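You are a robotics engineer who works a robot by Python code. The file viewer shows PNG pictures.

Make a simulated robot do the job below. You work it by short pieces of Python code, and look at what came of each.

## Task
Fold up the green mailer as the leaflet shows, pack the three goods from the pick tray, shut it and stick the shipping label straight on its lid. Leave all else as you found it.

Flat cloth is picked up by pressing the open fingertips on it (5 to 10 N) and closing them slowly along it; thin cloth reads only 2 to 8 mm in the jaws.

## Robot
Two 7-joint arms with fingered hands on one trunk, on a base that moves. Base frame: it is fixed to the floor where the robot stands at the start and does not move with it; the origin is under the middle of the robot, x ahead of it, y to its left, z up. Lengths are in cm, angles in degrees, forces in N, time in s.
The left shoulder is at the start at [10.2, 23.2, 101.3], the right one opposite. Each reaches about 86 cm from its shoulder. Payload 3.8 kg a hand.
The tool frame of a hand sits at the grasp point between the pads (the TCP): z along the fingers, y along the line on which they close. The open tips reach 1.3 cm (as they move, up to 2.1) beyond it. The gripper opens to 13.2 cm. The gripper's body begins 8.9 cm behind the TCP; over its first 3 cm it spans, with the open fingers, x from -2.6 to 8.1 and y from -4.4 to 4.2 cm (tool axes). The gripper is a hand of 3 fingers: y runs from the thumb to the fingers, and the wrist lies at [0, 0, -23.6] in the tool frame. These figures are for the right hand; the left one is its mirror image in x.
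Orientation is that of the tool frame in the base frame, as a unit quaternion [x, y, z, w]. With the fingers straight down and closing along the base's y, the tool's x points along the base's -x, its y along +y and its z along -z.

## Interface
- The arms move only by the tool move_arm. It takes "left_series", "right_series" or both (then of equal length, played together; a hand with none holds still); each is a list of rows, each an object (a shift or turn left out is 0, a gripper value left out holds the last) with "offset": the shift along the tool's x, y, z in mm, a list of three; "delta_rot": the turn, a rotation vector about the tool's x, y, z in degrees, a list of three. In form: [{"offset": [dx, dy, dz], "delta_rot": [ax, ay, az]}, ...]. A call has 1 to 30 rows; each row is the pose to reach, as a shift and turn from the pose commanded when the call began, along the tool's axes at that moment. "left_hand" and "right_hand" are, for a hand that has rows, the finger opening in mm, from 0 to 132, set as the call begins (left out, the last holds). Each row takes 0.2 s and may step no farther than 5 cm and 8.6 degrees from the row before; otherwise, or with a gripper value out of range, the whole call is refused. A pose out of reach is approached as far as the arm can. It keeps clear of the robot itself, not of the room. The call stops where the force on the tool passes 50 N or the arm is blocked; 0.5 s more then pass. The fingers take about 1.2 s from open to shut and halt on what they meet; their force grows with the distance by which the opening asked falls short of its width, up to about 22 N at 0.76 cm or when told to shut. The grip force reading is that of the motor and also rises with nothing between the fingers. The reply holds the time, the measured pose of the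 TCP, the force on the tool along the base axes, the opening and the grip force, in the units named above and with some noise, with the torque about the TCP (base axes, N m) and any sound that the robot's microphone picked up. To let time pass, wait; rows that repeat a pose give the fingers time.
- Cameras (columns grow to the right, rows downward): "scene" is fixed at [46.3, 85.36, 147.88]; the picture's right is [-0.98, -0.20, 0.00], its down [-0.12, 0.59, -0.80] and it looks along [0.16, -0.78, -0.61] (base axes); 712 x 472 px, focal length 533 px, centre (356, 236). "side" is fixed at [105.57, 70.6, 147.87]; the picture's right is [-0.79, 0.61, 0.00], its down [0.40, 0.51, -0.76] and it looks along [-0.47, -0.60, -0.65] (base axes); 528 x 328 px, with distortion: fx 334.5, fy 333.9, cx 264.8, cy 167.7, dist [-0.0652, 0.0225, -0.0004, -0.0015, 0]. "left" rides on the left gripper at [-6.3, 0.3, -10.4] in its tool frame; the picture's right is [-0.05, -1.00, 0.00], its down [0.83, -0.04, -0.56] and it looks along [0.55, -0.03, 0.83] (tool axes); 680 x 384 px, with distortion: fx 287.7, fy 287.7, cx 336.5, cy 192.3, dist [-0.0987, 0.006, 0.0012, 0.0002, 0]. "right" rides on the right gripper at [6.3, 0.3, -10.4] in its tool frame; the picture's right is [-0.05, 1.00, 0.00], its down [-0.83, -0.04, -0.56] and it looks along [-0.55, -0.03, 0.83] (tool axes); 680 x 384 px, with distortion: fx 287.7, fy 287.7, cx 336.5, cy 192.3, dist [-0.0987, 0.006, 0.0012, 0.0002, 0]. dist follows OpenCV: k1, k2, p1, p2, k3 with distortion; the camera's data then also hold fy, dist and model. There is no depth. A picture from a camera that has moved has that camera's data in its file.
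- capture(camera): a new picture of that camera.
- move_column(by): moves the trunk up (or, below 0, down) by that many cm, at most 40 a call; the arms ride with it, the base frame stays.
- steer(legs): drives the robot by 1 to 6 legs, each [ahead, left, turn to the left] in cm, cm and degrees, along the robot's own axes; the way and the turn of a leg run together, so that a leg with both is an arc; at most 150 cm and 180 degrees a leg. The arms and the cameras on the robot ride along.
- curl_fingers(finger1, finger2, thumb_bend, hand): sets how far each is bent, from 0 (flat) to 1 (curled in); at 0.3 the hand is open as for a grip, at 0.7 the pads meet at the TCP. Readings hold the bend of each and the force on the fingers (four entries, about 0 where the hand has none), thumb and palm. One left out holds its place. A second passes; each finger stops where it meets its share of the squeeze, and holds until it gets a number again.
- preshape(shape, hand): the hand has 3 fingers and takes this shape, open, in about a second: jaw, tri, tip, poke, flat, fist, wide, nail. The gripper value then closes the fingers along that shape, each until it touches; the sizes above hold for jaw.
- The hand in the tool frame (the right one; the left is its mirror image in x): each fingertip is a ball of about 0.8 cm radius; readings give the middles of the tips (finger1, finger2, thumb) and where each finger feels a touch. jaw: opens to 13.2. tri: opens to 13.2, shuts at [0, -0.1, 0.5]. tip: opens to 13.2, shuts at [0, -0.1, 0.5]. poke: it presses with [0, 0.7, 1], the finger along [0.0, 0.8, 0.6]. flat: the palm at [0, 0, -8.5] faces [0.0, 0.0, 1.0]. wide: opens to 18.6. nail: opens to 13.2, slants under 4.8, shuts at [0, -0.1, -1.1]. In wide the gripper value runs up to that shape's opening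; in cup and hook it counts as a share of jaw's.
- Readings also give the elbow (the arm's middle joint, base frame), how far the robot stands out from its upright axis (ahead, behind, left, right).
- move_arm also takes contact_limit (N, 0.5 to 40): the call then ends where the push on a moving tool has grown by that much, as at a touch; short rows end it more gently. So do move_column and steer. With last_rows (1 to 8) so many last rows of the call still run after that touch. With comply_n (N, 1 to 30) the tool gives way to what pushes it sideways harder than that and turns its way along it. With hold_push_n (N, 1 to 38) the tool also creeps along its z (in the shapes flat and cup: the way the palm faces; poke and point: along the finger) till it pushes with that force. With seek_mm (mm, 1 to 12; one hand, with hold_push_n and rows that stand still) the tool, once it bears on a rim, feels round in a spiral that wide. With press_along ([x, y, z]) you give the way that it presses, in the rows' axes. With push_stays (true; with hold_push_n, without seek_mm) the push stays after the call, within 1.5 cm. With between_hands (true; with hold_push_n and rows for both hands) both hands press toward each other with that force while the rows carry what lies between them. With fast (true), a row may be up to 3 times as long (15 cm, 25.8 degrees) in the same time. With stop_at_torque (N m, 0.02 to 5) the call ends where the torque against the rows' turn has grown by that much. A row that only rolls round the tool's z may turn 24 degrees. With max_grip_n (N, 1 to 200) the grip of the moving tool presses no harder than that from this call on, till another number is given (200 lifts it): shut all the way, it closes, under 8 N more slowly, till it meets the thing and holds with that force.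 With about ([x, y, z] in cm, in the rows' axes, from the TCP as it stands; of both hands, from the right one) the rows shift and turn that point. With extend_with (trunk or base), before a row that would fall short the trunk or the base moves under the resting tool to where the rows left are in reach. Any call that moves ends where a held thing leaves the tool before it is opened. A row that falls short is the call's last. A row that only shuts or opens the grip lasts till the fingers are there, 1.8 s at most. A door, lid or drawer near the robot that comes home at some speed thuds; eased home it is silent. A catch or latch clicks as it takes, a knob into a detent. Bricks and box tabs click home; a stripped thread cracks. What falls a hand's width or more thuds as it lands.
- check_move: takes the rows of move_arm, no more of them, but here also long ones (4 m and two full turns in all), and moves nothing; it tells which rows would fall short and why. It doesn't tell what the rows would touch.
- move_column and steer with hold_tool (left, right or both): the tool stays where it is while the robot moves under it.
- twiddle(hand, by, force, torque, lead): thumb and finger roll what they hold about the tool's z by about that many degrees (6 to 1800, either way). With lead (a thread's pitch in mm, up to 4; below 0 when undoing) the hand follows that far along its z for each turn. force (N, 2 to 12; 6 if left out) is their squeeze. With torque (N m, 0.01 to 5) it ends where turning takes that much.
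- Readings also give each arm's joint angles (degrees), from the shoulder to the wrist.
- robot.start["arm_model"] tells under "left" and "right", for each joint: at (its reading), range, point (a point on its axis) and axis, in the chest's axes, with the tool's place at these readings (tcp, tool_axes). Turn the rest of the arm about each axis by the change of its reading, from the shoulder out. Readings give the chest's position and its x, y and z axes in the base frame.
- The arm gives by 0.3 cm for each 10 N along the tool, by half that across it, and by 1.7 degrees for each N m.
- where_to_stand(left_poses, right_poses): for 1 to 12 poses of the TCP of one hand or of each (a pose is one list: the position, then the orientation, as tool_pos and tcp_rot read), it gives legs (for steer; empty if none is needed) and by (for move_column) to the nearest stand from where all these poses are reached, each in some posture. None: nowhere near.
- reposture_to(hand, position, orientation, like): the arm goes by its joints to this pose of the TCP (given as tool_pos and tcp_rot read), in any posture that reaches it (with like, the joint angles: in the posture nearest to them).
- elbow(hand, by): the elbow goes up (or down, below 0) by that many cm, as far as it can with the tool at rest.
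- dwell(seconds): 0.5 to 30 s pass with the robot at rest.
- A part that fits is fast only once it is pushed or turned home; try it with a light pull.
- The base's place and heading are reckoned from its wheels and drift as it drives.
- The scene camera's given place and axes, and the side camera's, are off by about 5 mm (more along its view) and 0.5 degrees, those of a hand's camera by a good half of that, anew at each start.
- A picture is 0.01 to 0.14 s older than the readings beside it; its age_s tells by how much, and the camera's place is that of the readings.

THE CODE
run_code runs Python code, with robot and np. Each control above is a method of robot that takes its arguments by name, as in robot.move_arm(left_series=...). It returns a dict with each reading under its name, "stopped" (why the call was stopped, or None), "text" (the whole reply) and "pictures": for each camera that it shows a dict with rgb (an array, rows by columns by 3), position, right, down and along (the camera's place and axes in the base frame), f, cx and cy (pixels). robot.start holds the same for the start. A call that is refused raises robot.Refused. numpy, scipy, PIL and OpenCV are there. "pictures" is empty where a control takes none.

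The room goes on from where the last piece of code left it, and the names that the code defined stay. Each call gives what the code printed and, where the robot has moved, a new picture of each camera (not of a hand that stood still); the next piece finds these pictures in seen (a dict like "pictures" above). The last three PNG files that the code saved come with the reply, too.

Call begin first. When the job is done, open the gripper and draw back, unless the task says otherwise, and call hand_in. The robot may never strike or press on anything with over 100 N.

Request:
begin()

```text
The code runs in /workdir/runs/start0.
t: 0.0
left_tool_pos: [42.76, 21.78, 104.18]
left_tcp_rot: [0.0, 1.0, 0.0, 0.0]
left_force: [-0.3, 0.0, 0.6]
left_ft_torque: [0.0, 0.01, 0.02]
left_width: 13.19
left_grip_force: 0.0
left_shape: jaw
left_bend: [0.3, 0.3, 0.3]
left_finger forces: [0.0, 0.0, 0.0, 0.0, 0.1, 0.0]
left_fingertips: [[-1.21, 7.39, 0.49], [1.14, 7.38, 0.47], [-0.04, -7.55, 0.32]]
left_joint angles: [138.8, 79.2, -61.5, 105.8, -58.5, 115.2, -22.4]
left_elbow: [30.66, 45.18, 113.93]
right_tool_pos: [28.38, -10.67, 105.61]
right_tcp_rot: [0.001, 1.0, 0.0, 0.0]
right_force: [0.4, 0.6, 0.6]
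right_ft_torque: [0.01, 0.0, 0.01]
right_width: 13.19
right_grip_force: 0.1
right_shape: jaw
right_bend: [0.3, 0.3, 0.3]
right_finger forces: [0.0, 0.0, 0.0, 0.0, 0.1, 0.0]
right_fingertips: [[1.17, 7.38, 0.5], [-1.24, 7.36, 0.44], [0.0, -7.43, 0.5]]
right_joint angles: [138.7, 57.0, -39.0, 120.9, 137.3, -115.2, 23.6]
right_elbow: [36.99, -35.64, 114.58]
trunk travel left (down, up): [-30.0, 18.2]
robot x, y, heading: [-0.32, 0.14, 0.1]
stands out: [51.6, 28.9, 52.2, 42.7]
chest position: [5.49, -0.02, 100.23]
chest axes: [[0.8433, 0.0, -0.5375], [0.0, 1.0, 0.0], [0.5375, 0.0, 0.8433]]
at 0 s; pictures: scene, right, left, side
```

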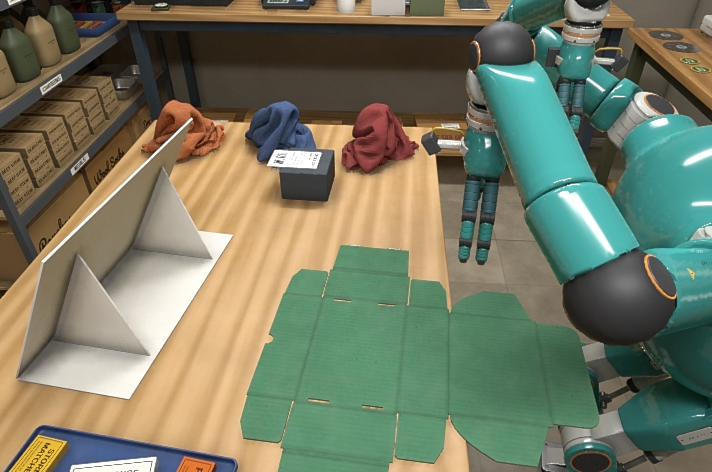

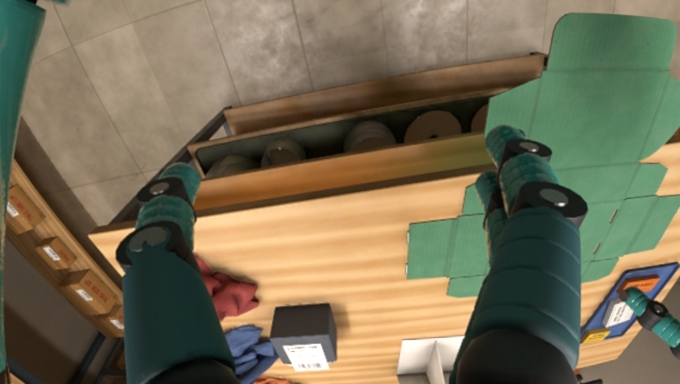

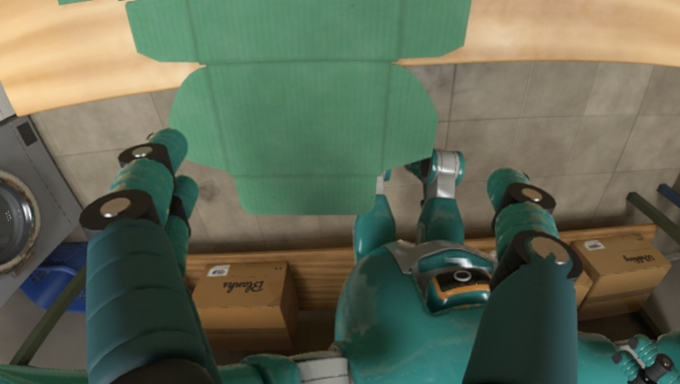

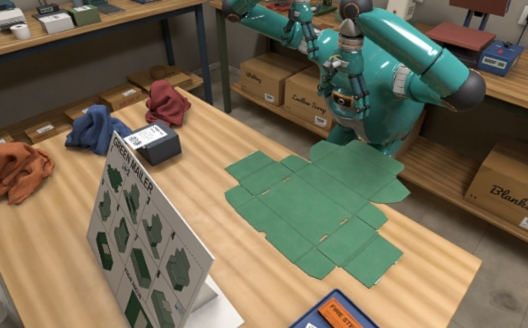

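```python
import cv2, os, json
from PIL import Image
print(robot.start.keys())
P=robot.start['pictures']
for k,v in P.items():
    print(k,{a:(b if a!='rgb' else b.shape) for a,b in v.items()})
print(robot.start['arm_model'])
def save(img,name,scale=1,crop=None):
    im=img
    if crop is not None:
        x0,y0,x1,y1=crop; im=im[y0:y1,x0:x1]
    if scale!=1: im=cv2.resize(im,None,fx=scale,fy=scale,interpolation=cv2.INTER_CUBIC)
    Image.fromarray(im).save(name)
save(P['side']['rgb'],'a.png',5,(70,120,250,328))
save(P['scene']['rgb'],'b.png',3,(220,220,620,472))
save(P['side']['rgb'],'c.png',4,(200,120,440,328))
print(os.getcwd(), os.listdir('.'))
```

```text
dict_keys(['stopped', 'text', 't', 'left_tool_pos', 'left_tcp_rot', 'left_force', 'left_ft_torque', 'left_width', 'left_grip_force', 'left_shape', 'left_bend', 'left_finger forces', 'left_fingertips', 'left_joint angles', 'left_elbow', 'right_tool_pos', 'right_tcp_rot', 'right_force', 'right_ft_torque', 'right_width', 'right_grip_force', 'right_shape', 'right_bend', 'right_finger forces', 'right_fingertips', 'right_joint angles', 'right_elbow', 'trunk travel left (down, up)', 'robot x, y, heading', 'stands out', 'chest position', 'chest axes', 'pictures', 'arm_model'])
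scene {'position': array([ 46.3 ,  85.36, 147.88]), 'right': array([-0.9807, -0.1954,  0.    ]), 'down': array([-0.1184,  0.5943, -0.7955]), 'along': array([ 0.1554, -0.7802, -0.6059]), 'f': 533.3, 'cx': 356.0, 'cy': 236.0, 'age_s': 0.026, 'rgb': (472, 712, 3)}
right {'position': array([ 22.2, -10.4, 116.2]), 'right': array([0.0527, 0.9986, 0.0017]), 'down': array([ 0.8306, -0.0448,  0.5551]), 'along': array([ 0.5544, -0.0279, -0.8318]), 'f': 287.7, 'cx': 336.5, 'cy': 192.3, 'fy': 287.7, 'dist': array([-0.0987,  0.006 ,  0.0012,  0.0002,  0.    ]), 'model': 'radial', 'age_s': 0.026, 'rgb': (384, 680, 3)}
left {'position': array([ 49.06,  22.22, 114.56]), 'right': array([ 0.0501, -0.9987,  0.0012]), 'down': array([-0.8311, -0.041 ,  0.5546]), 'along': array([-0.5538, -0.0288, -0.8321]), 'f': 287.7, 'cx': 336.5, 'cy': 192.3, 'fy': 287.7, 'dist': array([-0.0987,  0.006 ,  0.0012,  0.0002,  0.    ]), 'model': 'radial', 'age_s': 0.039, 'rgb': (384, 680, 3)}
side {'position': array([105.57,  70.6 , 147.87]), 'right': array([-0.7887,  0.6148,  0.    ]), 'down': array([ 0.3993,  0.5122, -0.7604]), 'along': array([-0.4675, -0.5997, -0.6494]), 'f': 334.5, 'cx': 264.8, 'cy': 167.7, 'fy': 333.9, 'dist': array([-0.0652,  0.0225, -0.0004, -0.0015,  0.    ]), 'model': 'radial', 'age_s': 0.043, 'rgb': (328, 528, 3)}
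{'left': {'at': [138.77, 79.15, -61.5, 105.84, -58.53, 115.16, -22.4], 'range': [[-66.0, 170.0], [-23.0, 147.0], [-147.0, 147.0], [2.0, 144.0], [-164.0, 164.0], [-115.0, 115.0], [-172.0, 172.0]], 'point': [[2.0, 17.39, 0.0], [3.34, 23.23, 3.41], [6.34, 30.38, 9.2], [13.78, 45.1, 24.89], [15.38, 38.7, 32.37], [16.63, 21.77, 43.39], [19.59, 21.77, 38.75]], 'axis': [[0.0, -0.9553, -0.2955], [-0.7521, -0.1948, 0.6296], [-0.3098, -0.7388, -0.5985], [0.9385, -0.1367, -0.317], [-0.0621, 0.8366, -0.5444], [0.7796, 0.3812, 0.4969], [-0.5376, 0.0006, 0.8432]], 'slides': [False, False, False, False, False, False, False], 'tcp': [29.34, 21.76, 23.46], 'tool_axes': [[-0.8432, -0.0002, -0.5376], [0.0002, 1.0, -0.0006], [0.5376, -0.0006, -0.8432]]}, 'right': {'at': [138.7, 56.95, -39.03, 120.88, 137.27, -115.17, 23.55], 'range': [[-66.0, 170.0], [-23.0, 147.0], [-147.0, 147.0], [2.0, 144.0], [-164.0, 164.0], [-115.0, 115.0], [-172.0, 172.0]], 'point': [[2.0, -17.39, 0.0], [3.35, -23.24, 3.41], [8.25, -27.5, 10.58], [18.76, -35.35, 29.17], [14.49, -27.5, 33.6], [3.7, -10.71, 36.95], [6.66, -10.71, 32.31]], 'axis': [[0.0, -0.9553, 0.2955], [0.7513, -0.195, -0.6305], [0.5073, -0.4404, 0.7407], [-0.801, -0.558, 0.2168], [-0.5331, 0.8297, 0.1655], [0.7731, 0.3984, 0.4936], [0.5377, 0.0012, -0.8432]], 'slides': [False, False, False, False, False, False, False], 'tcp': [16.41, -10.69, 17.02], 'tool_axes': [[-0.8432, 0.0014, -0.5377], [0.0005, 1.0, 0.0017], [0.5377, 0.0012, -0.8432]]}}
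/workdir/runs/start0 ['now.json', '.link', '.new', 'a.png', '.mark', 'c.png', '.shown', 'printed.txt', 'pics', 'b.png']
at 0 s; pictures: a.png, b.png, c.png
```

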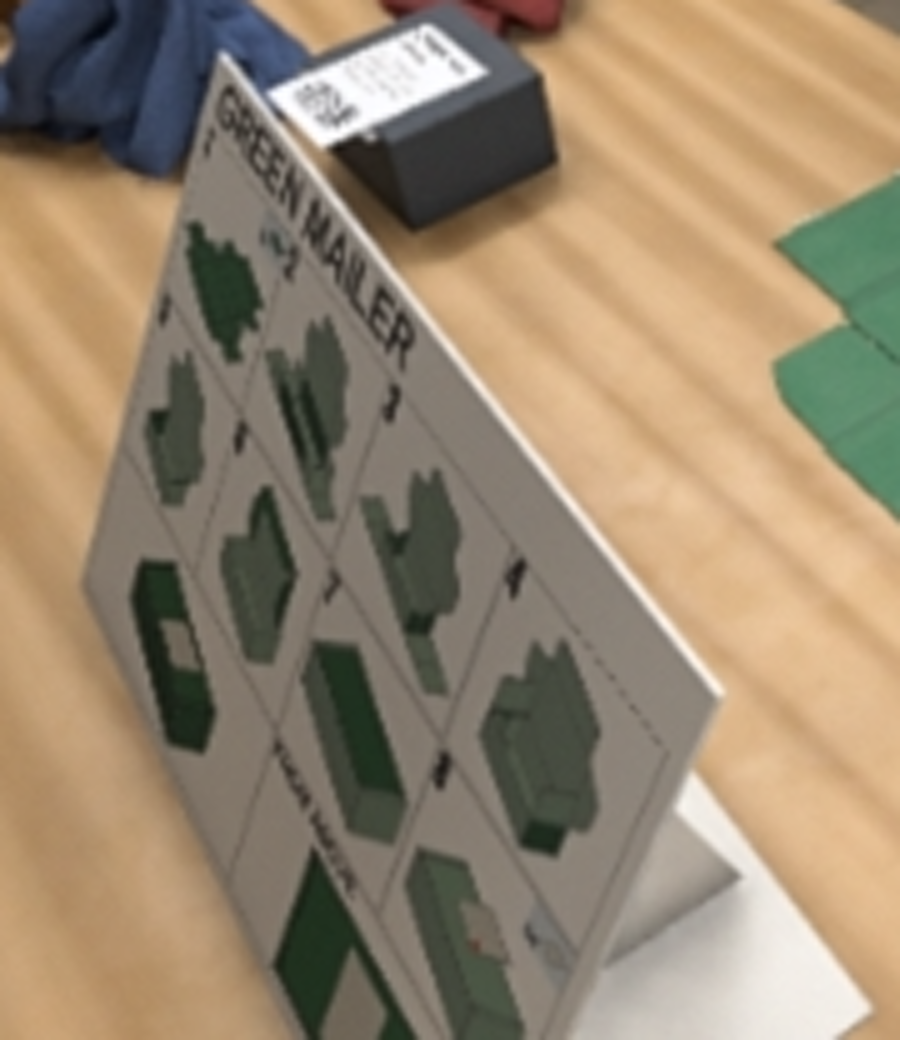

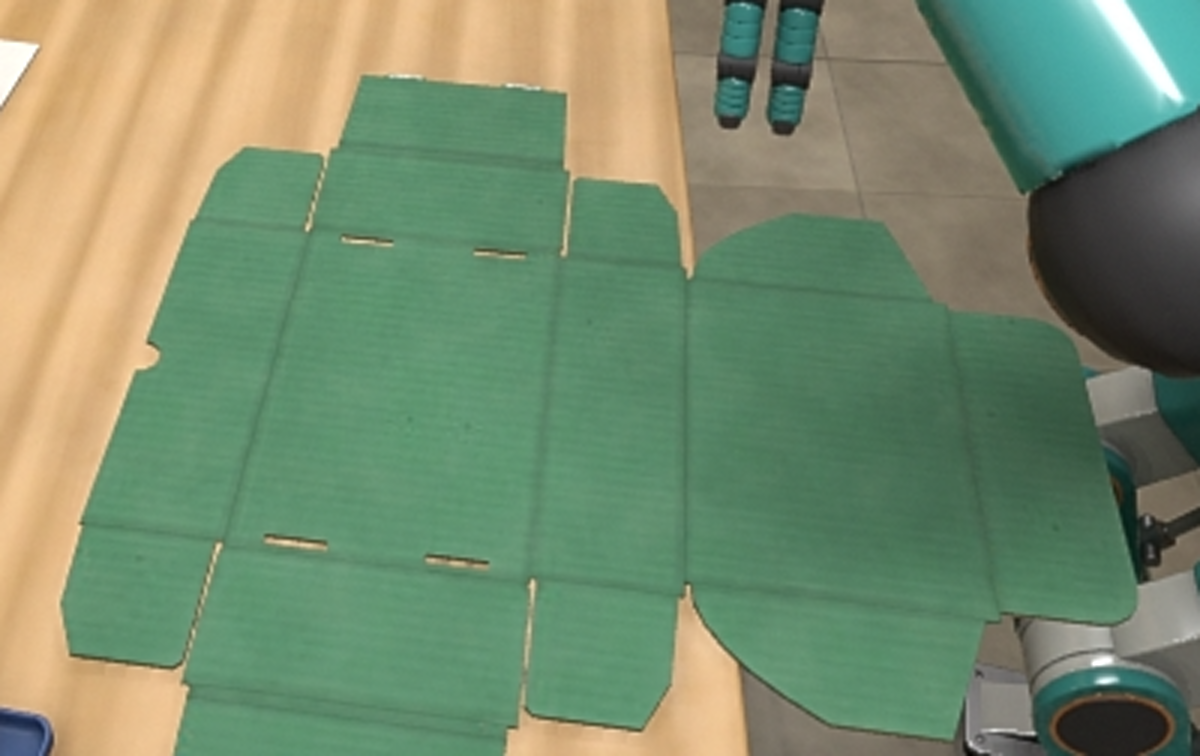

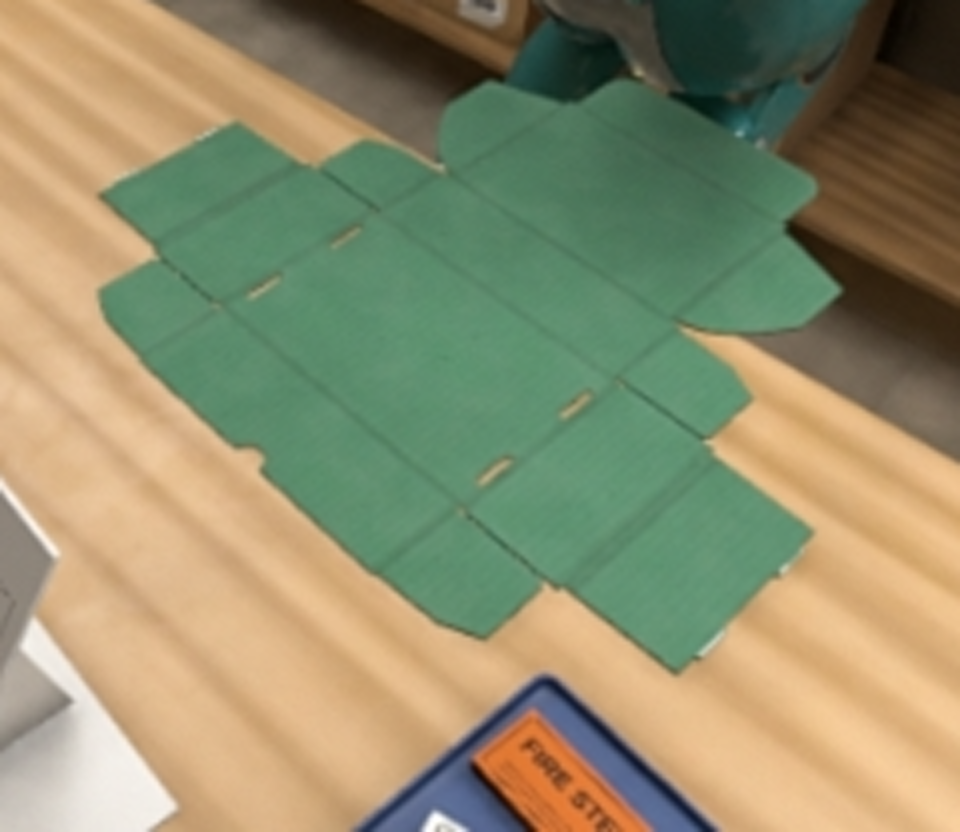

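```python
from scipy.spatial.transform import Rotation as Rot
def camK(c):
    return np.array([[c['f'],0,c['cx']],[0,c.get('fy',c['f']),c['cy']],[0,0,1.]]), np.array(c.get('dist',np.zeros(5)),float)
def camR(c):
    return np.array([c['right'],c['down'],c['along']],float)
def ray(c,uv):
    K,D=camK(c)
    p=cv2.undistortPointsIter(np.array([[uv]],float),K,D,None,None,(cv2.TERM_CRITERIA_COUNT|cv2.TERM_CRITERIA_EPS,100,1e-9))[0,0]
    d=camR(c).T@np.array([p[0],p[1],1.]); return np.array(c['position'],float), d/np.linalg.norm(d)
def proj(c,X):
    X=np.atleast_2d(np.array(X,float)); K,D=camK(c)
    Y=(X-c['position'])@camR(c).T
    x=Y[:,0]/Y[:,2]; y=Y[:,1]/Y[:,2]; r2=x*x+y*y
    k1,k2,p1,p2,k3=D
    f=1+k1*r2+k2*r2*r2+k3*r2**3
    xd=x*f+2*p1*x*y+p2*(r2+2*x*x); yd=y*f+p1*(r2+2*y*y)+2*p2*x*y
    out=np.stack([K[0,0]*xd+K[0,2],K[1,1]*yd+K[1,2]],1)
    bad=(Y[:,2]<=0.1)|(r2>3.6)
    out[bad]=-1e4
    return out
def onz(c,uv,z):
    o,d=ray(c,uv); return o+d*(z-o[2])/d[2]
def tri(*obs):
    A=np.zeros((3,3));b=np.zeros(3);R=[]
    for c,uv in obs:
        o,d=ray(c,uv); M=np.eye(3)-np.outer(d,d); A+=M;b+=M@o;R.append((o,M))
    X=np.linalg.solve(A,b)
    return X,[round(float(np.linalg.norm(M@(X-o))),2) for o,M in R]
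def rectify(c,O,U,V,w,h,s):
    u,v=np.meshgrid(np.arange(int(w*s))/s,np.arange(int(h*s))/s)
    X=np.array(O)[None]+u.reshape(-1,1)*np.array(U)[None]+v.reshape(-1,1)*np.array(V)[None]
    p=proj(c,X).astype(np.float32)
    return cv2.remap(c['rgb'],p[:,0].reshape(u.shape),p[:,1].reshape(u.shape),cv2.INTER_CUBIC)
np.set_printoptions(precision=2,suppress=True,linewidth=160)
sc,sd=P['scene'],P['side']
def b_(x,y): return (220+x/3-1/3,220+y/3-1/3)
def c_(x,y): return (200+x/4-.375,120+y/4-.375)
pairs={'flapR_front':(b_(362,75),c_(100,193)),'flapR_back':(b_(567,93),c_(237,123)),'baseFR':(b_(311,231),c_(218,304)),'baseBR':(b_(563,257),c_(378,210)),'baseFL':(b_(220,543),c_(461,511)),'baseBL':(b_(532,579),c_(619,381)),'lidR':(b_(689,277),c_(445,170)),'lidL':(b_(688,586),c_(680,324)),'wingL':(b_(953,738),c_(843,292))}
for k,(a,b) in pairs.items(): print(k,*tri((sc,a),(sd,b)))
def a_(x,y): return (70+x/5-.4,120+y/5-.4)
print('leaf top R',tri((sc,(191,118)),(sd,a_(223,55))))
print('leaf top L',tri((sc,(43,261)),(sd,a_(720,695))))
```

```text
flapR_front [66.51  0.13 79.37] [0.36, 0.36]
flapR_back [52.33 -0.81 79.15] [0.27, 0.27]
baseFR [66.3  15.45 78.98] [0.43, 0.43]
baseBR [50.66 15.12 79.38] [0.39, 0.39]
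baseFL [65.19 39.05 79.31] [0.1, 0.1]
baseBL [49.48 38.22 79.61] [0.13, 0.13]
lidR [43.03 14.76 79.08] [0.56, 0.56]
lidL [41.97 37.33 79.74] [0.03, 0.03]
wingL [29.78 42.73 79.59] [0.08, 0.08]
leaf top R (array([ 94.21,   1.06, 105.66]), [0.31, 0.31])
leaf top L (array([ 93.94,  43.42, 105.67]), [0.07, 0.07])
at 0 s; pictures: none, as the robot has not moved
```

```python
def top(c,z=79.3,x0=15,x1=105,y0=-35,y1=80,s=10,grid=True):
    # image: up = +x, left = +y
    im=rectify(c,[x1,y1,z],[0,-1,0],[-1,0,0],y1-y0,x1-x0,s).copy()
    if grid:
        st=10 if s<15 else 5
        for x in range(int(np.ceil(x0/st))*st,int(x1)+1,st):
            r=int((x1-x)*s); cv2.line(im,(0,r),(12,r),(255,255,0),1); cv2.putText(im,str(x),(14,r+4),0,0.4,(255,255,0),1)
            for y in range(int(np.ceil(y0/st))*st,int(y1)+1,st):
                cv2.circle(im,(int((y1-y)*s),r),1,(255,255,0),-1)
        for y in range(int(np.ceil(y0/st))*st,int(y1)+1,st):
            cc=int((y1-y)*s); cv2.line(im,(cc,0),(cc,12),(255,255,0),1); cv2.putText(im,str(y),(cc-8,24),0,0.4,(255,255,0),1)
    return im
save(top(sc),'a.png'); save(top(sd),'b.png')
print(onz(sc,(19,379),79.3),onz(sd,a_(85,585),79.3),onz(sc,(129,398),79.3),onz(sc,(233,234),79.3))
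O=np.array([94.2,1.0,105.7]);B=onz(sd,a_(85,585),79.3);V=(B-O)/np.linalg.norm(B-O)
save(rectify(sd,O+[0,-1,0],[0,1,0],V,45,29,25),'c.png')
```

```text
[108.53  43.72  79.3 ] [109.29   0.68  79.3 ] [89.74 43.57 79.3 ] [89.76  1.49 79.3 ]
at 0 s; pictures: a.png, b.png, c.png
```

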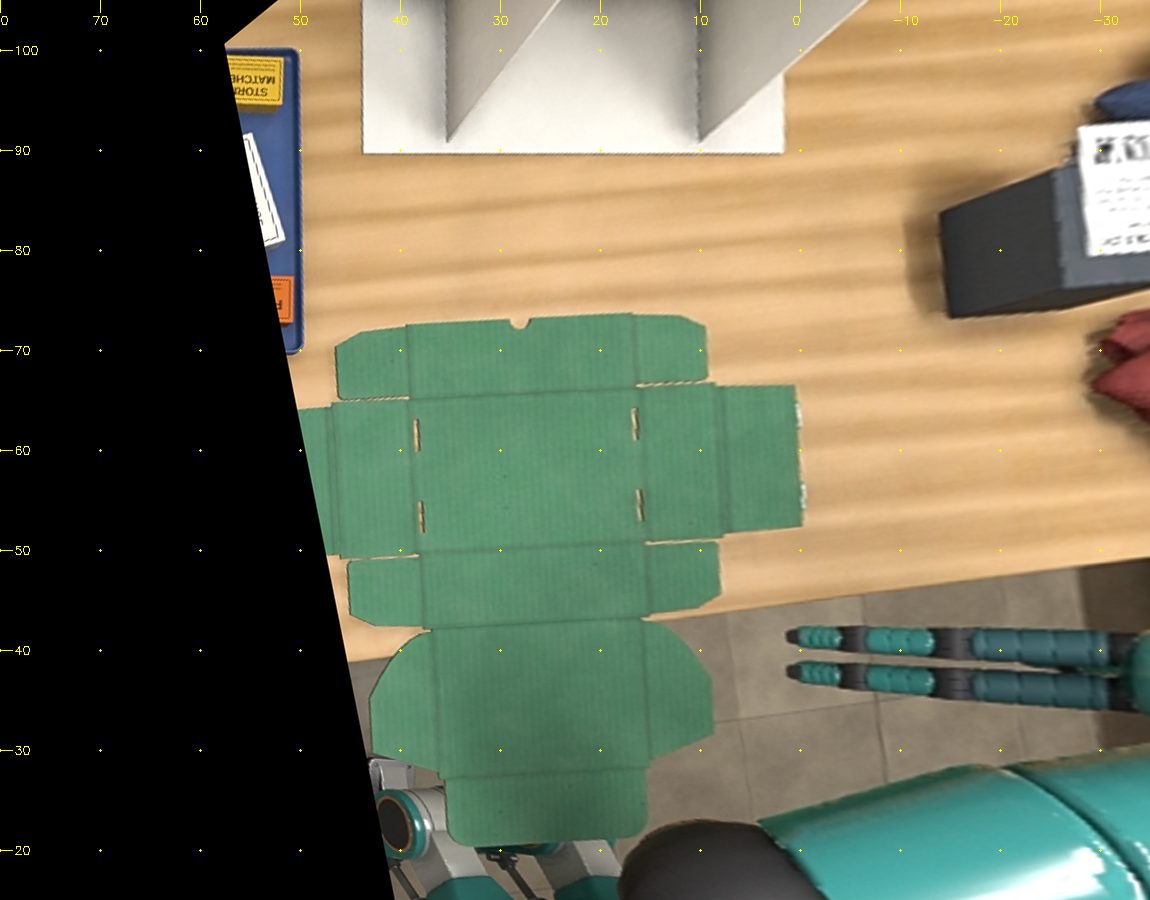

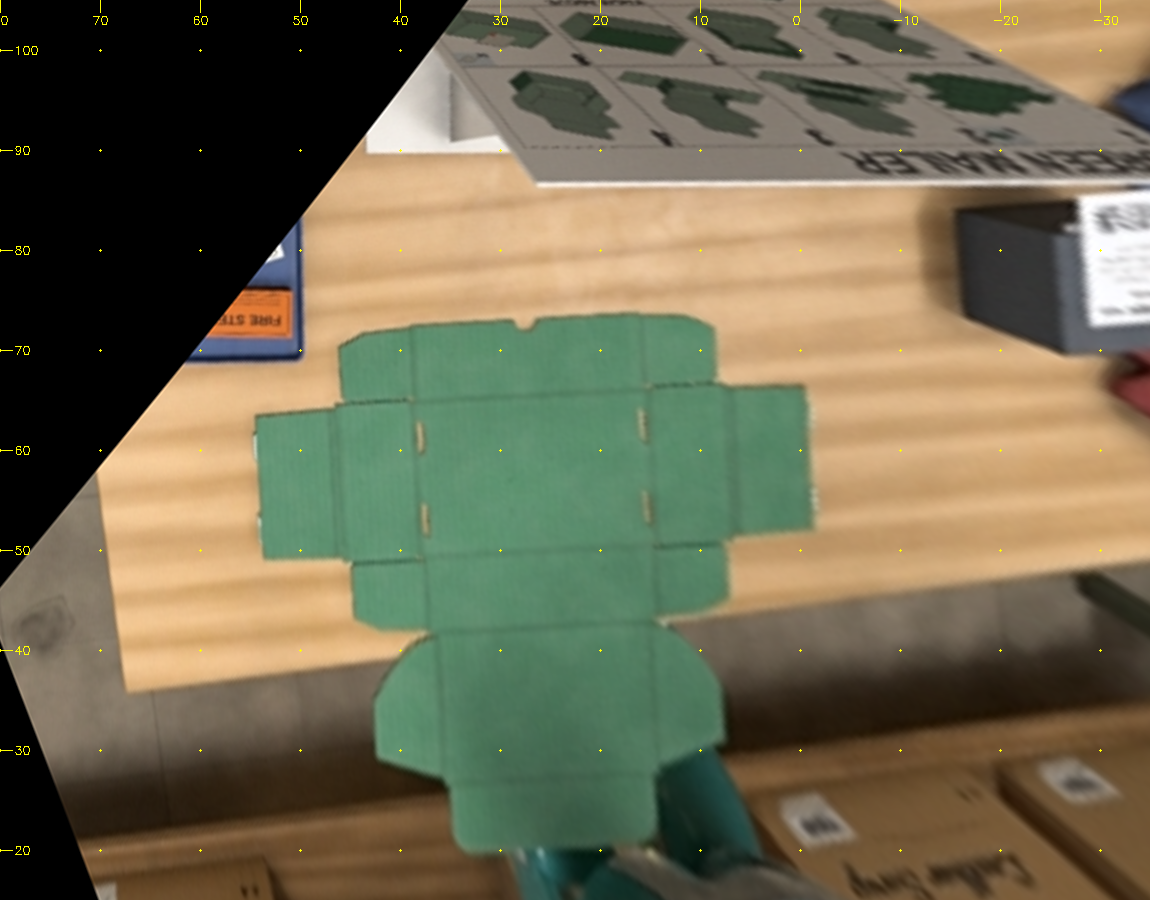

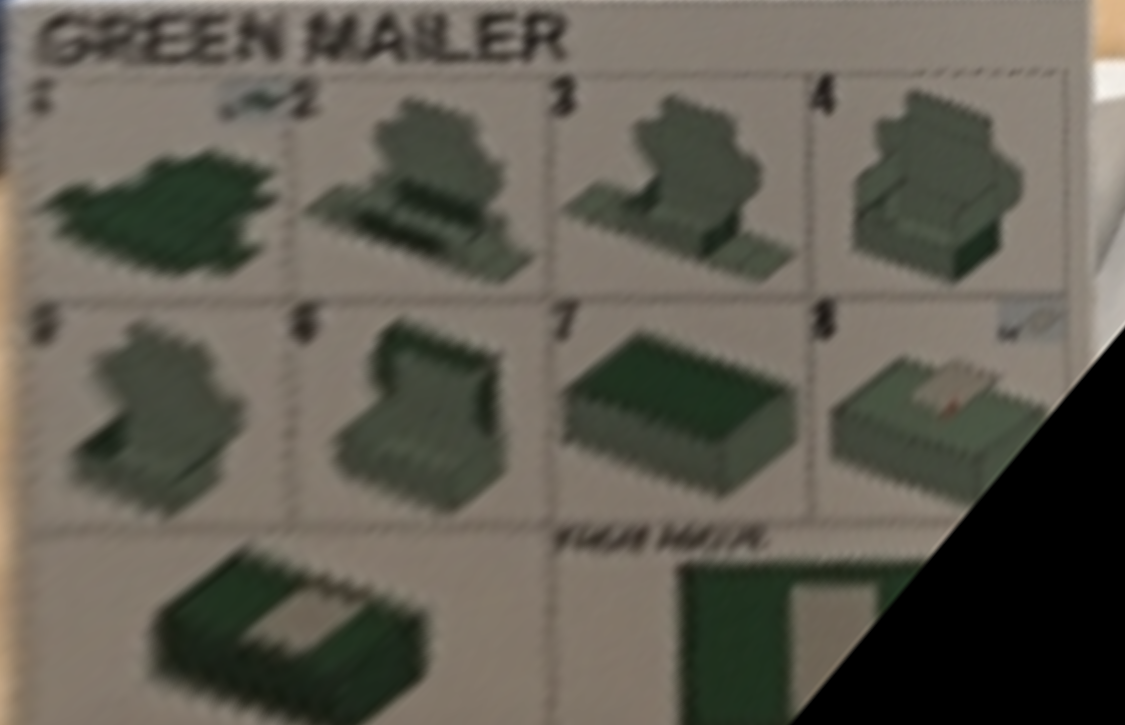

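```python
import time
from scipy.spatial.transform import Slerp
S={'r':robot.start}
def upd(r):
    S['r']=r; return r
def pose(h,r=None):
    r=r or S['r']
    return np.array(r[h+'_tool_pos'],float), Rot.from_quat(r[h+'_tcp_rot']).as_matrix()
def unit(v):
    v=np.array(v,float); return v/np.linalg.norm(v)
def frame(z,y):
    z=unit(z); y=np.array(y,float); y=unit(y-z*(y@z)); return np.stack([np.cross(y,z),y,z],1)
def Rv(ax,deg): return Rot.from_rotvec(unit(ax)*np.radians(deg)).as_matrix()
def ang(Ra,Rb): return np.degrees(np.linalg.norm(Rot.from_matrix(Ra.T@Rb).as_rotvec()))
def rowof(p0,R0,p,R):
    return {'offset':[float(a) for a in R0.T@(np.array(p)-p0)*10],'delta_rot':[float(a) for a in np.degrees(Rot.from_matrix(R0.T@R).as_rotvec())]}
def interp(pa,Ra,pb,Rb,t):
    rv=Rot.from_matrix(Ra.T@Rb).as_rotvec()
    return np.array(pa)+(np.array(pb)-np.array(pa))*t, Ra@Rot.from_rotvec(rv*t).as_matrix()
def tips(h,r=None):
    r=r or S['r']; p,R=pose(h,r); return p+np.array(r[h+'_fingertips'])@R.T
def brief(r=None,hs=('left','right')):
    r=r or S['r']
    print('t',r['t'],'stopped:',r['stopped'], {k:r[k] for k in r if 'sound' in k or 'heard' in k})
    for h in hs:
        p,R=pose(h,r)
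        print(' ',h,p,'z',R[:,2],'y',R[:,1],'F',r[h+'_force'],'w',r[h+'_width'],'g',r[h+'_grip_force'],'ff',r[h+'_finger forces'])
def extra(r):
    known=set(robot.start.keys())
    return {k:r[k] for k in r if k not in known}
def mv(L=None,R=None,step=3.0,rstep=6.0,hold=0,quiet=False,base=None,**kw):
    """L,R: lists of (p,Rmat) waypoints (same count). Absolute base-frame poses."""
    W={h:(w if isinstance(w,list) else [w]) for h,w in (('left',L),('right',R)) if w is not None}
    n=len(next(iter(W.values())))
    cur={h:(base[h] if base and h in base else pose(h)) for h in W}
    start=dict(cur); seq={h:[] for h in W}
    for i in range(n):
        k=1
        for h in W:
            k=max(k,int(np.ceil(np.linalg.norm(np.array(W[h][i][0])-cur[h][0])/step-1e-6)),int(np.ceil(ang(cur[h][1],W[h][i][1])/rstep-1e-6)))
        for h in W:
            seq[h]+=[interp(*cur[h],*W[h][i],(j+1)/k) for j in range(k)]; cur[h]=(np.array(W[h][i][0],float),W[h][i][1])
    for h in W: seq[h]+=[seq[h][-1]]*hold
    N=len(seq[h]); i=0
    while i<N:
        a={h+'_series':[rowof(*start[h],*q) for q in seq[h][i:i+30]] for h in W}
        r=upd(robot.move_arm(**a,**kw))
        e=extra(r)
        if e and not quiet: print('   extra',e)
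        if r['stopped']: break
        start={h:seq[h][min(i+30,N)-1] for h in W}; i+=30
    S['cmd']={**S.get('cmd',{}),**{h:seq[h][-1] for h in W}}
    if not quiet or r['stopped']: brief(r,tuple(W))
    return r
def chk(h,ws):
    ws=ws if isinstance(ws,list) else [ws]
    p0,R0=pose(h)
    r=robot.check_move(**{h+'_series':[rowof(p0,R0,*w) for w in ws]})
    return r['text']
def cap(c):
    r=robot.capture(camera=c); return r['pictures'][c]
DOWN=frame([0,0,-1],[0,1,0])
print(chk('left',([55,40,115],frame([0.5,0.7,-0.5],[0,0,1]))))
print(chk('left',([55,40,115],frame([0.6,0.6,-0.3],[0.7,-0.7,0]))))
print(chk('left',([65,40,110],frame([0.6,0.3,-0.7],[0.0,-1,0]))))
print(chk('right',([65,-20,110],frame([0.6,0.0,-0.7],[0.0,-1,0]))))
```

```text
left hand would fall short: row 1 (row 1: joint 1, 6 at its end (1 is at the shoulder); short by 14.3 cm and 40.0 degrees; another posture of the arm reaches the last pose; with extend_with the robot looks for a place from which the rows are in reach)
left fingertips at the last pose, as now bent (base frame): [[58.5, 42.7, 121.1], [56.5, 44.1, 121.1], [53.1, 37.2, 108.3]]
left hand would fall short: row 1 (row 1: joint 1, 6 at its end (1 is at the shoulder); short by 19.3 cm and 113.0 degrees; another posture of the arm reaches the last pose; with extend_with the robot looks for a place from which the rows are in reach)
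left fingertips at the last pose, as now bent (base frame): [[60.4, 34.8, 113.7], [60.9, 35.4, 116.0], [50.1, 45.6, 114.9]]
left hand would fall short: row 1 (row 1: joint 1, 7 at its end (1 is at the shoulder); short by 8.3 cm and 49.0 degrees; another posture of the arm reaches the last pose; with extend_with the robot looks for a place from which the rows are in reach)
left fingertips at the last pose, as now bent (base frame): [[66.0, 33.1, 107.1], [67.8, 33.1, 108.7], [63.8, 47.2, 111.5]]
every row is in reach
right fingertips at the last pose, as now bent (base frame): [[66.4, -27.4, 110.5], [64.5, -27.4, 108.9], [65.4, -12.5, 109.8]]
at 0 s; pictures: scene, side
```

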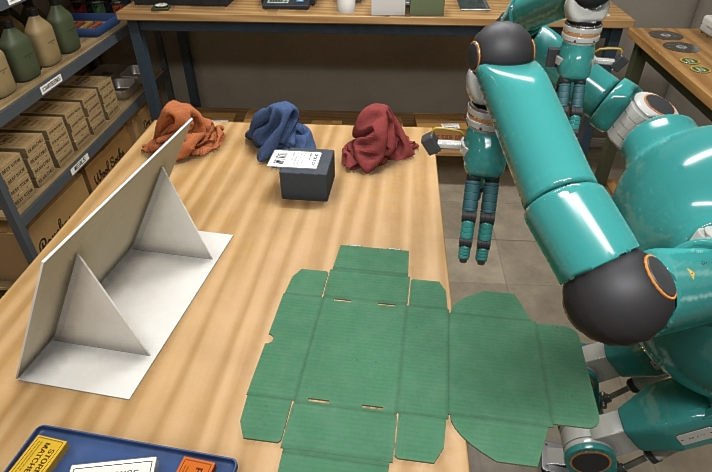

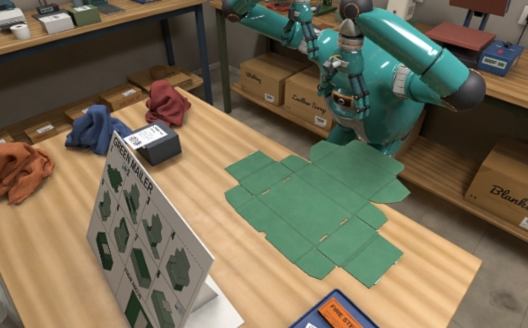

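```python
from scipy.optimize import least_squares
AM=robot.start['arm_model']
def chest(r=None):
    r=r or S['r']; return np.array(r['chest position'],float), np.array(r['chest axes'],float).T
def rod(a,t):
    K=np.array([[0,-a[2],a[1]],[a[2],0,-a[0]],[-a[1],a[0],0]]); return np.eye(3)+np.sin(t)*K+(1-np.cos(t))*K@K
AX={h:[unit(a) for a in AM[h]['axis']] for h in AM}; PT={h:np.array(AM[h]['point']) for h in AM}
def fk(h,q,ch=None,full=False):
    cp,cR=ch or chest(); m=AM[h]; R=cR.copy(); t=cp.copy(); pts=[]; axs=[]
    for i in range(7):
        pts.append(R@PT[h][i]+t); axs.append(R@AX[h][i])
        Ri=rod(AX[h][i],np.radians(q[i]-m['at'][i])); ti=PT[h][i]-Ri@PT[h][i]
        t=R@ti+t; R=R@Ri
    p=R@np.array(m['tcp'])+t; Rt=R@np.array(m['tool_axes']).T
    return (p,Rt,np.array(pts),np.array(axs)) if full else (p,Rt)
for h in AM: print(fk(h,AM[h]['at'],full=True)[:3])
def ik(h,p,R,q0,ch=None,it=60,mid=0.0):
    rg=np.array(AM[h]['range']); q=np.clip(np.array(q0,float),rg[:,0],rg[:,1]); c=rg.mean(1); w=(rg[:,1]-rg[:,0])/2
    for k in range(it):
        pp,RR,pts,axs=fk(h,q,ch,True)
        e=np.r_[np.array(p)-pp,30*Rot.from_matrix(R@RR.T).as_rotvec()]
        J=np.r_[np.cross(axs,pp-pts).T,30*axs.T]
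        Ji=J.T@np.linalg.inv(J@J.T+np.eye(6)*4)
        dq=np.degrees(Ji@e)
        if mid and k<it-8: dq+=(np.eye(7)-Ji@J)@(-mid*((q-c)/w)**5*10)
        m=np.abs(dq).max()
        if m>20: dq*=20/m
        q=np.clip(q+dq,rg[:,0],rg[:,1])
        if np.linalg.norm(e)<0.02 and not mid: break
    pp,RR=fk(h,q,ch)
    return q,np.linalg.norm(pp-p)+ang(RR,R)*0.5,np.minimum(q-rg[:,0],rg[:,1]-q).min()
def iks(h,p,R,n=16,ch=None,seed=0):
    rng=np.random.default_rng(seed); rg=np.array(AM[h]['range']); out=[]
    for i in range(n):
        q0=S['r'][h+'_joint angles'] if i==0 else rng.uniform(rg[:,0]*.8,rg[:,1]*.8)
        q,e,m=ik(h,p,R,q0,ch,mid=1.0)
        if e<0.5 and not any(np.abs(q-o[0]).max()<25 for o in out): out.append((q,m,fk(h,q,ch,True)[2][3],i))
    return sorted(out,key=lambda o:-o[1])
ims=[cap('side')['rgb'].astype(float) for i in range(12)]
sdA=dict(sd); sdA['rgb']=np.clip(np.mean(ims,0),0,255).astype(np.uint8)
im=rectify(sdA,O+[0,-1,0],[0,1,0],V,45,32,25).astype(float)
im=im+1.0*(im-cv2.GaussianBlur(im,(0,0),6))
save(np.clip(im*1.7,0,255).astype(np.uint8),'c.png')
print(S['r']['t'])
```

```text
(array([ 42.84,  21.74, 104.24]), array([[-1., -0.,  0.],
       [-0.,  1., -0.],
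       [-0., -0., -1.]]), array([[  7.18,  17.37,  99.16],
       [ 10.14,  23.21, 101.31],
       [ 15.78,  30.36, 104.58],
       [ 30.49,  45.08, 113.81],
       [ 35.86,  38.68, 119.26],
       [ 42.84,  21.75, 127.88],
       [ 42.84,  21.75, 122.38]]))
(array([ 28.48, -10.71, 105.76]), array([[-1.,  0.,  0.],
       [ 0.,  1.,  0.],
       [-0.,  0., -1.]]), array([[  7.18, -17.41,  99.16],
       [ 10.15, -23.26, 101.31],
       [ 18.13, -27.52, 104.72],
       [ 36.99, -35.37, 114.75],
       [ 35.77, -27.52, 120.78],
       [ 28.47, -10.73, 129.4 ],
       [ 28.47, -10.73, 123.9 ]]))
0.0
at 0 s; pictures: c.png
```

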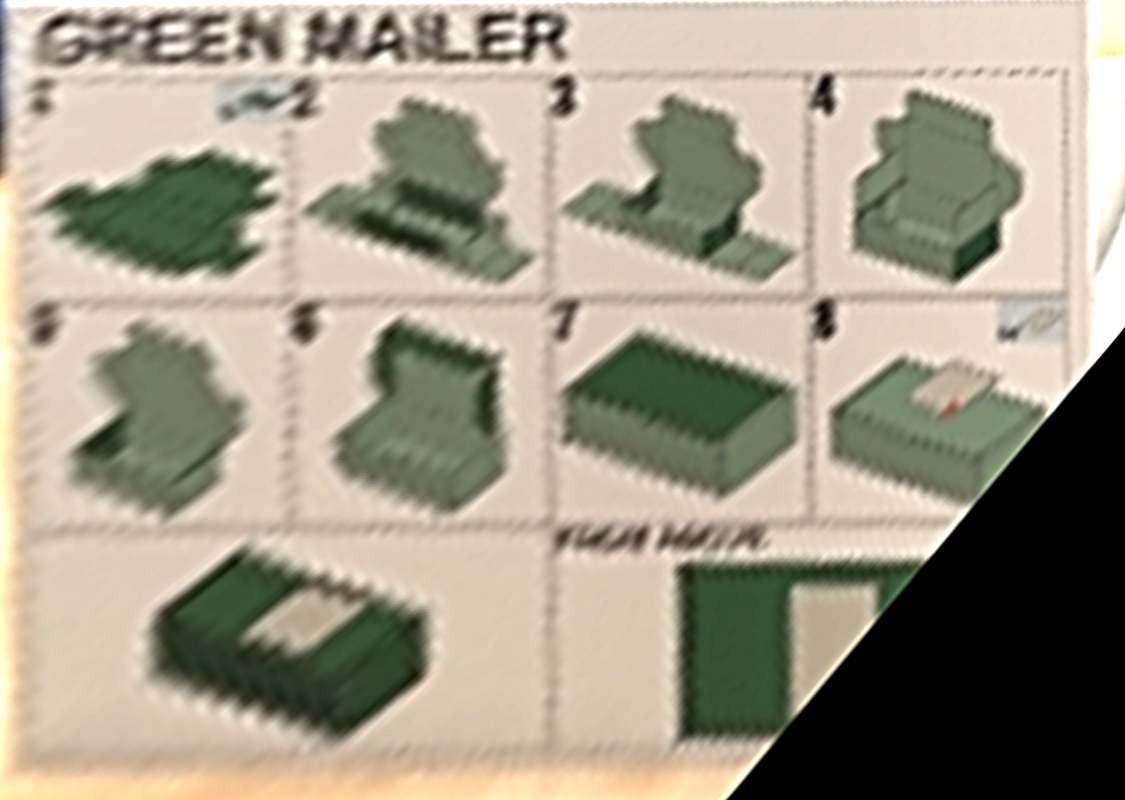

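```python
r=upd(robot.move_column(by=12)); print(r['text'])
```

```text
t: 2.0
left_tool_pos: [43.04, 21.78, 116.09]
left_tcp_rot: [0.0, 1.0, 0.0, -0.001]
left_force: [0.3, 0.1, -0.4]
left_ft_torque: [0.03, 0.0, 0.01]
left_width: 13.19
left_grip_force: 0.1
left_shape: jaw
left_bend: [0.3, 0.3, 0.3]
left_finger forces: [0.0, 0.0, 0.0, 0.0, 0.0, 0.0]
left_fingertips: [[-1.21, 7.39, 0.49], [1.14, 7.38, 0.47], [-0.04, -7.55, 0.32]]
left_joint angles: [122.4, 73.6, -58.4, 100.5, -62.8, 115.1, -26.5]
left_elbow: [28.61, 44.1, 125.85]
right_tool_pos: [28.58, -10.72, 117.61]
right_tcp_rot: [0.0, 1.0, 0.0, -0.001]
right_force: [0.0, -0.1, 0.1]
right_ft_torque: [0.01, 0.02, 0.06]
right_width: 13.19
right_grip_force: 0.0
right_shape: jaw
right_bend: [0.3, 0.3, 0.3]
right_finger forces: [0.1, 0.0, 0.0, 0.1, 0.0, 0.1]
right_fingertips: [[1.17, 7.38, 0.5], [-1.24, 7.36, 0.44], [0.0, -7.43, 0.5]]
right_joint angles: [124.4, 56.1, -40.3, 118.1, 132.5, -115.1, 16.2]
right_elbow: [33.76, -36.2, 126.76]
trunk travel left (down, up): [-42.0, 6.2]
robot x, y, heading: [-0.32, 0.14, 0.1]
stands out: [51.7, 28.0, 51.3, 43.7]
chest position: [2.53, -0.04, 112.32]
chest axes: [[0.9348, 0.0, -0.3551], [0.0, 1.0, 0.0], [0.3551, 0.0, 0.9348]]
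at 2 s; pictures: scene, right, left, side
```

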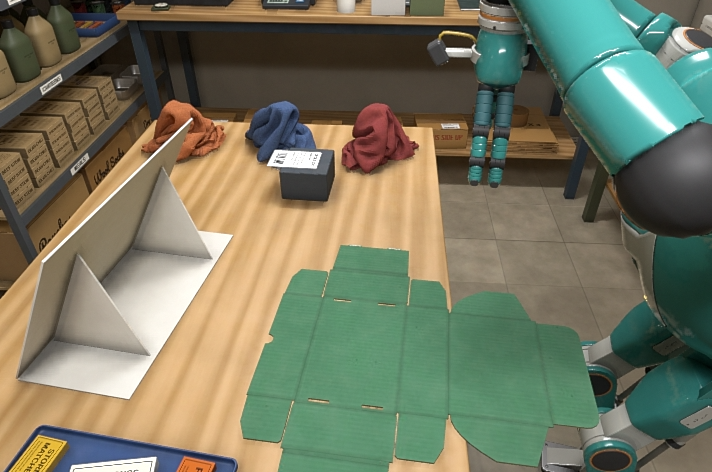

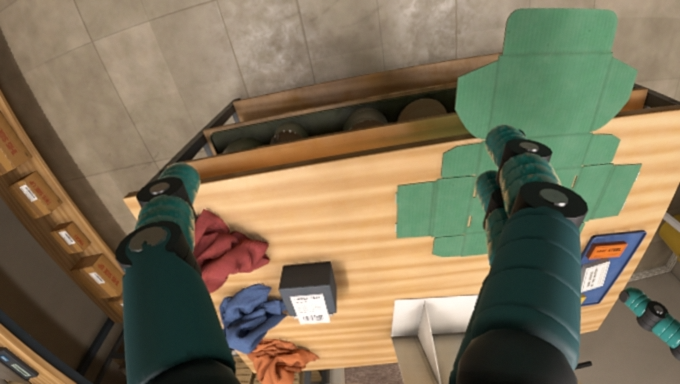

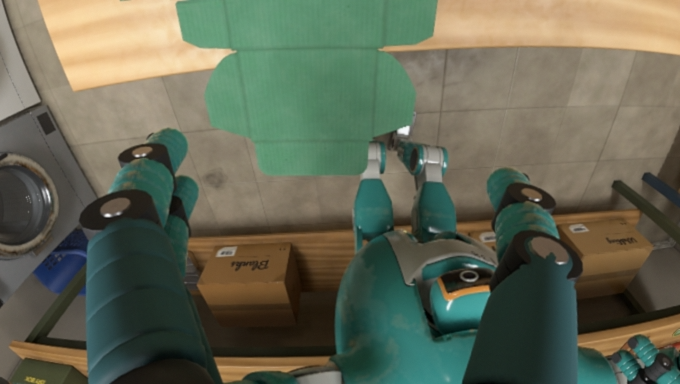

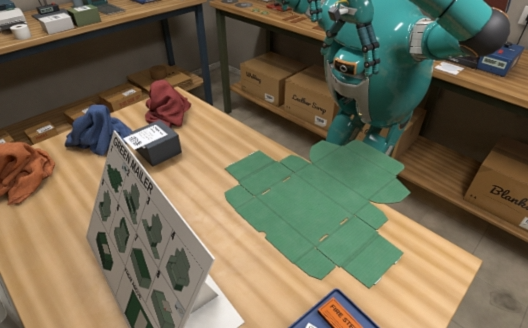

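```python
def chest_at(x,y,hd,z):
    t=np.radians(np.interp(z,[88,100.23,112.32,118.5],[44,32.5,20.8,14.8])); dx=np.interp(z,[88,100.23,112.32,118.5],[8.5,5.81,2.85,1.3])
    Rz=Rv([0,0,1],hd); return np.array([x,y,z])+Rz@[dx,0,0], Rz@Rv([0,1,0],np.degrees(t))
def ori(tilt,az,yaw):
    """fingers tilted from straight down by tilt toward azimuth az; tool y starts at azimuth yaw"""
    R=frame([0,0,-1],[np.cos(np.radians(yaw)),np.sin(np.radians(yaw)),0])
    if tilt==0: return R
    d=np.array([np.cos(np.radians(az)),np.sin(np.radians(az)),0])
    return Rv(np.cross([0,0,-1],d),tilt)@R
ch=chest_at(0,27,3,112.3)
for h,p in (('left',[58,35,80]),('right',[58,19,80])):
  for tilt,az in ((0,0),(45,0),(45,-90 if h=='left' else 90)):
    for yaw in (0,90,180,270):
        s=iks(h,np.array(p),ori(tilt,az,yaw),n=8,ch=ch)
        print(h,tilt,az,yaw,[(np.round(o[0]).astype(int).tolist(),round(o[1]),np.round(o[2]).astype(int).tolist()) for o in s[:2]])
```

```text
left 0 0 0 [([104, 33, -87, 67, -87, 75, -128], 40, [38, 56, 111]), ([77, -16, 26, 66, -26, -112, 3], 3, [30, 38, 95])]
left 0 0 90 [([105, 33, -88, 67, -86, 75, -38], 40, [38, 56, 111])]
left 0 0 180 [([105, 33, -89, 67, -85, 75, 52], 40, [38, 56, 111]), ([101, 33, -82, 67, 89, -79, -127], 36, [38, 56, 110])]
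left 0 0 270 [([96, 32, -72, 67, 81, -84, -38], 31, [38, 57, 107]), ([107, 33, -92, 67, -83, 73, 142], 30, [38, 56, 112])]
left 45 0 0 [([46, 7, -24, 105, -9, -86, 33], 29, [20, 51, 83]), ([104, 41, -103, 107, -149, 68, -71], 15, [37, 61, 112])]
left 45 0 90 [([44, 3, -21, 105, -11, -85, 119], 26, [19, 50, 83]), ([118, 36, -120, 106, 34, -60, -146], 26, [38, 56, 118])]
left 45 0 180 [([64, 32, -53, 106, 12, -85, -112], 30, [29, 62, 92]), ([99, 42, -96, 107, -151, 71, 104], 13, [36, 62, 109])]
left 45 0 270 [([45, 6, -23, 105, -10, -86, -58], 29, [20, 51, 83]), ([40, -14, -7, 105, 157, 79, 100], 7, [16, 41, 83])]
left 45 -90 0 [([72, 41, -45, 69, -78, 68, -156], 16, [31, 65, 98]), ([114, 43, -129, 69, 11, 43, 160], 12, [37, 61, 116])]
left 45 -90 90 [([80, 46, -62, 69, -64, 59, -70], 56, [33, 66, 102]), ([67, 34, -30, 69, -91, 77, -65], 38, [30, 63, 95])]
left 45 -90 180 [([83, 48, -69, 69, -58, 56, 18], 59, [33, 67, 104]), ([99, 49, -99, 70, -28, 45, 4], 48, [35, 65, 110])]
left 45 -90 270 [([90, 49, -83, 70, -45, 50, 103], 64, [34, 66, 107]), ([70, 39, -40, 69, -83, 71, 114], 44, [31, 65, 97])]
right 0 0 0 [([101, 43, -86, 76, -88, 75, -122], 40, [40, -4, 111]), ([98, 43, -79, 76, 87, -79, 58], 36, [40, -4, 109])]
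right 0 0 90 [([97, 43, -78, 76, 86, -80, -33], 35, [40, -4, 109]), ([98, 43, -79, 76, -93, 79, 148], 24, [40, -4, 109])]
right 0 0 180 [([97, 43, -78, 76, 87, -80, -123], 35, [40, -4, 109]), ([89, 40, -63, 76, -104, 89, 56], 26, [39, -4, 105])]
right 0 0 270 [([95, 42, -74, 76, -96, 82, -33], 33, [40, -4, 108])]
right 45 0 0 [([74, 47, -69, 112, 20, -82, 87], 32, [35, -10, 100]), ([40, 7, -17, 111, -12, -87, 30], 28, [20, 4, 82])]
right 45 0 90 [([82, 49, -78, 112, 23, -80, 4], 32, [36, -10, 103]), ([40, 6, -17, 111, -12, -87, -61], 28, [20, 4, 82])]
right 45 0 180 [([87, 50, -85, 112, 25, -77, -80], 32, [37, -9, 106]), ([58, 37, -47, 112, 10, -88, -113], 27, [30, -8, 91])]
right 45 0 270 [([40, 5, -16, 110, -13, -87, 117], 28, [20, 5, 82]), ([115, 44, -119, 112, 32, -64, -145], 27, [40, -3, 117])]
right 45 90 0 [([65, 49, -40, 77, 101, -67, 27], 48, [32, -13, 98]), ([61, 44, -31, 77, -86, 72, -152], 20, [31, -12, 95])]
right 45 90 90 [([72, 54, -55, 77, -68, 58, 114], 57, [33, -14, 101]), ([63, 47, -36, 77, 98, -69, -62], 46, [32, -12, 97])]
right 45 90 180 [([97, 59, -99, 78, -28, 41, 4], 48, [37, -12, 111]), ([59, 39, -23, 77, -93, 78, 28], 37, [31, -10, 93])]
right 45 90 270 [([73, 55, -58, 77, -65, 56, -67], 59, [34, -14, 102]), ([60, 41, -25, 77, -91, 76, -62], 39, [31, -10, 94])]
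at 2 s; pictures: none, as the robot has not moved
```

```python
c=seen['left']
for uv in [(50,107),(40,100),(85,200),(60,280),(190,238),(600,212),(0,0)]:
    print(uv,onz(c,uv,0),onz(c,uv,20))
print([onz(c,uv,79.3) for uv in [(12,343),(300,358),(75,90)]])
save(top(seen['left'],0,-80,80,-80,160,4),'a.png')
save(top(seen['right'],79.3,20,130,-80,80,7),'b.png')
```

```text
(50, 107) [  8.83 162.14   0.  ] [ 15.24 139.99  20.  ]
(40, 100) [ 12.63 166.83   0.  ] [ 18.43 143.94  20.  ]
(85, 200) [-47.67 165.82  -0.  ] [-32.32 143.09  20.  ]
(60, 280) [-127.41  229.06    0.  ] [-99.45 196.32  20.  ]
(190, 238) [-72.93 105.77   0.  ] [-53.59  92.54  20.  ]
(600, 212) [ -41.09 -144.02    0.  ] [ -26.78 -117.72   20.  ]
(0, 0) [ 61.64 174.1    0.  ] [ 59.69 150.06  20.  ]
[array([-68.46, 159.31,  79.3 ]), array([-50.06,  29.62,  79.3 ]), array([37.17, 67.4 , 79.3 ])]
at 2 s; pictures: a.png, b.png
```

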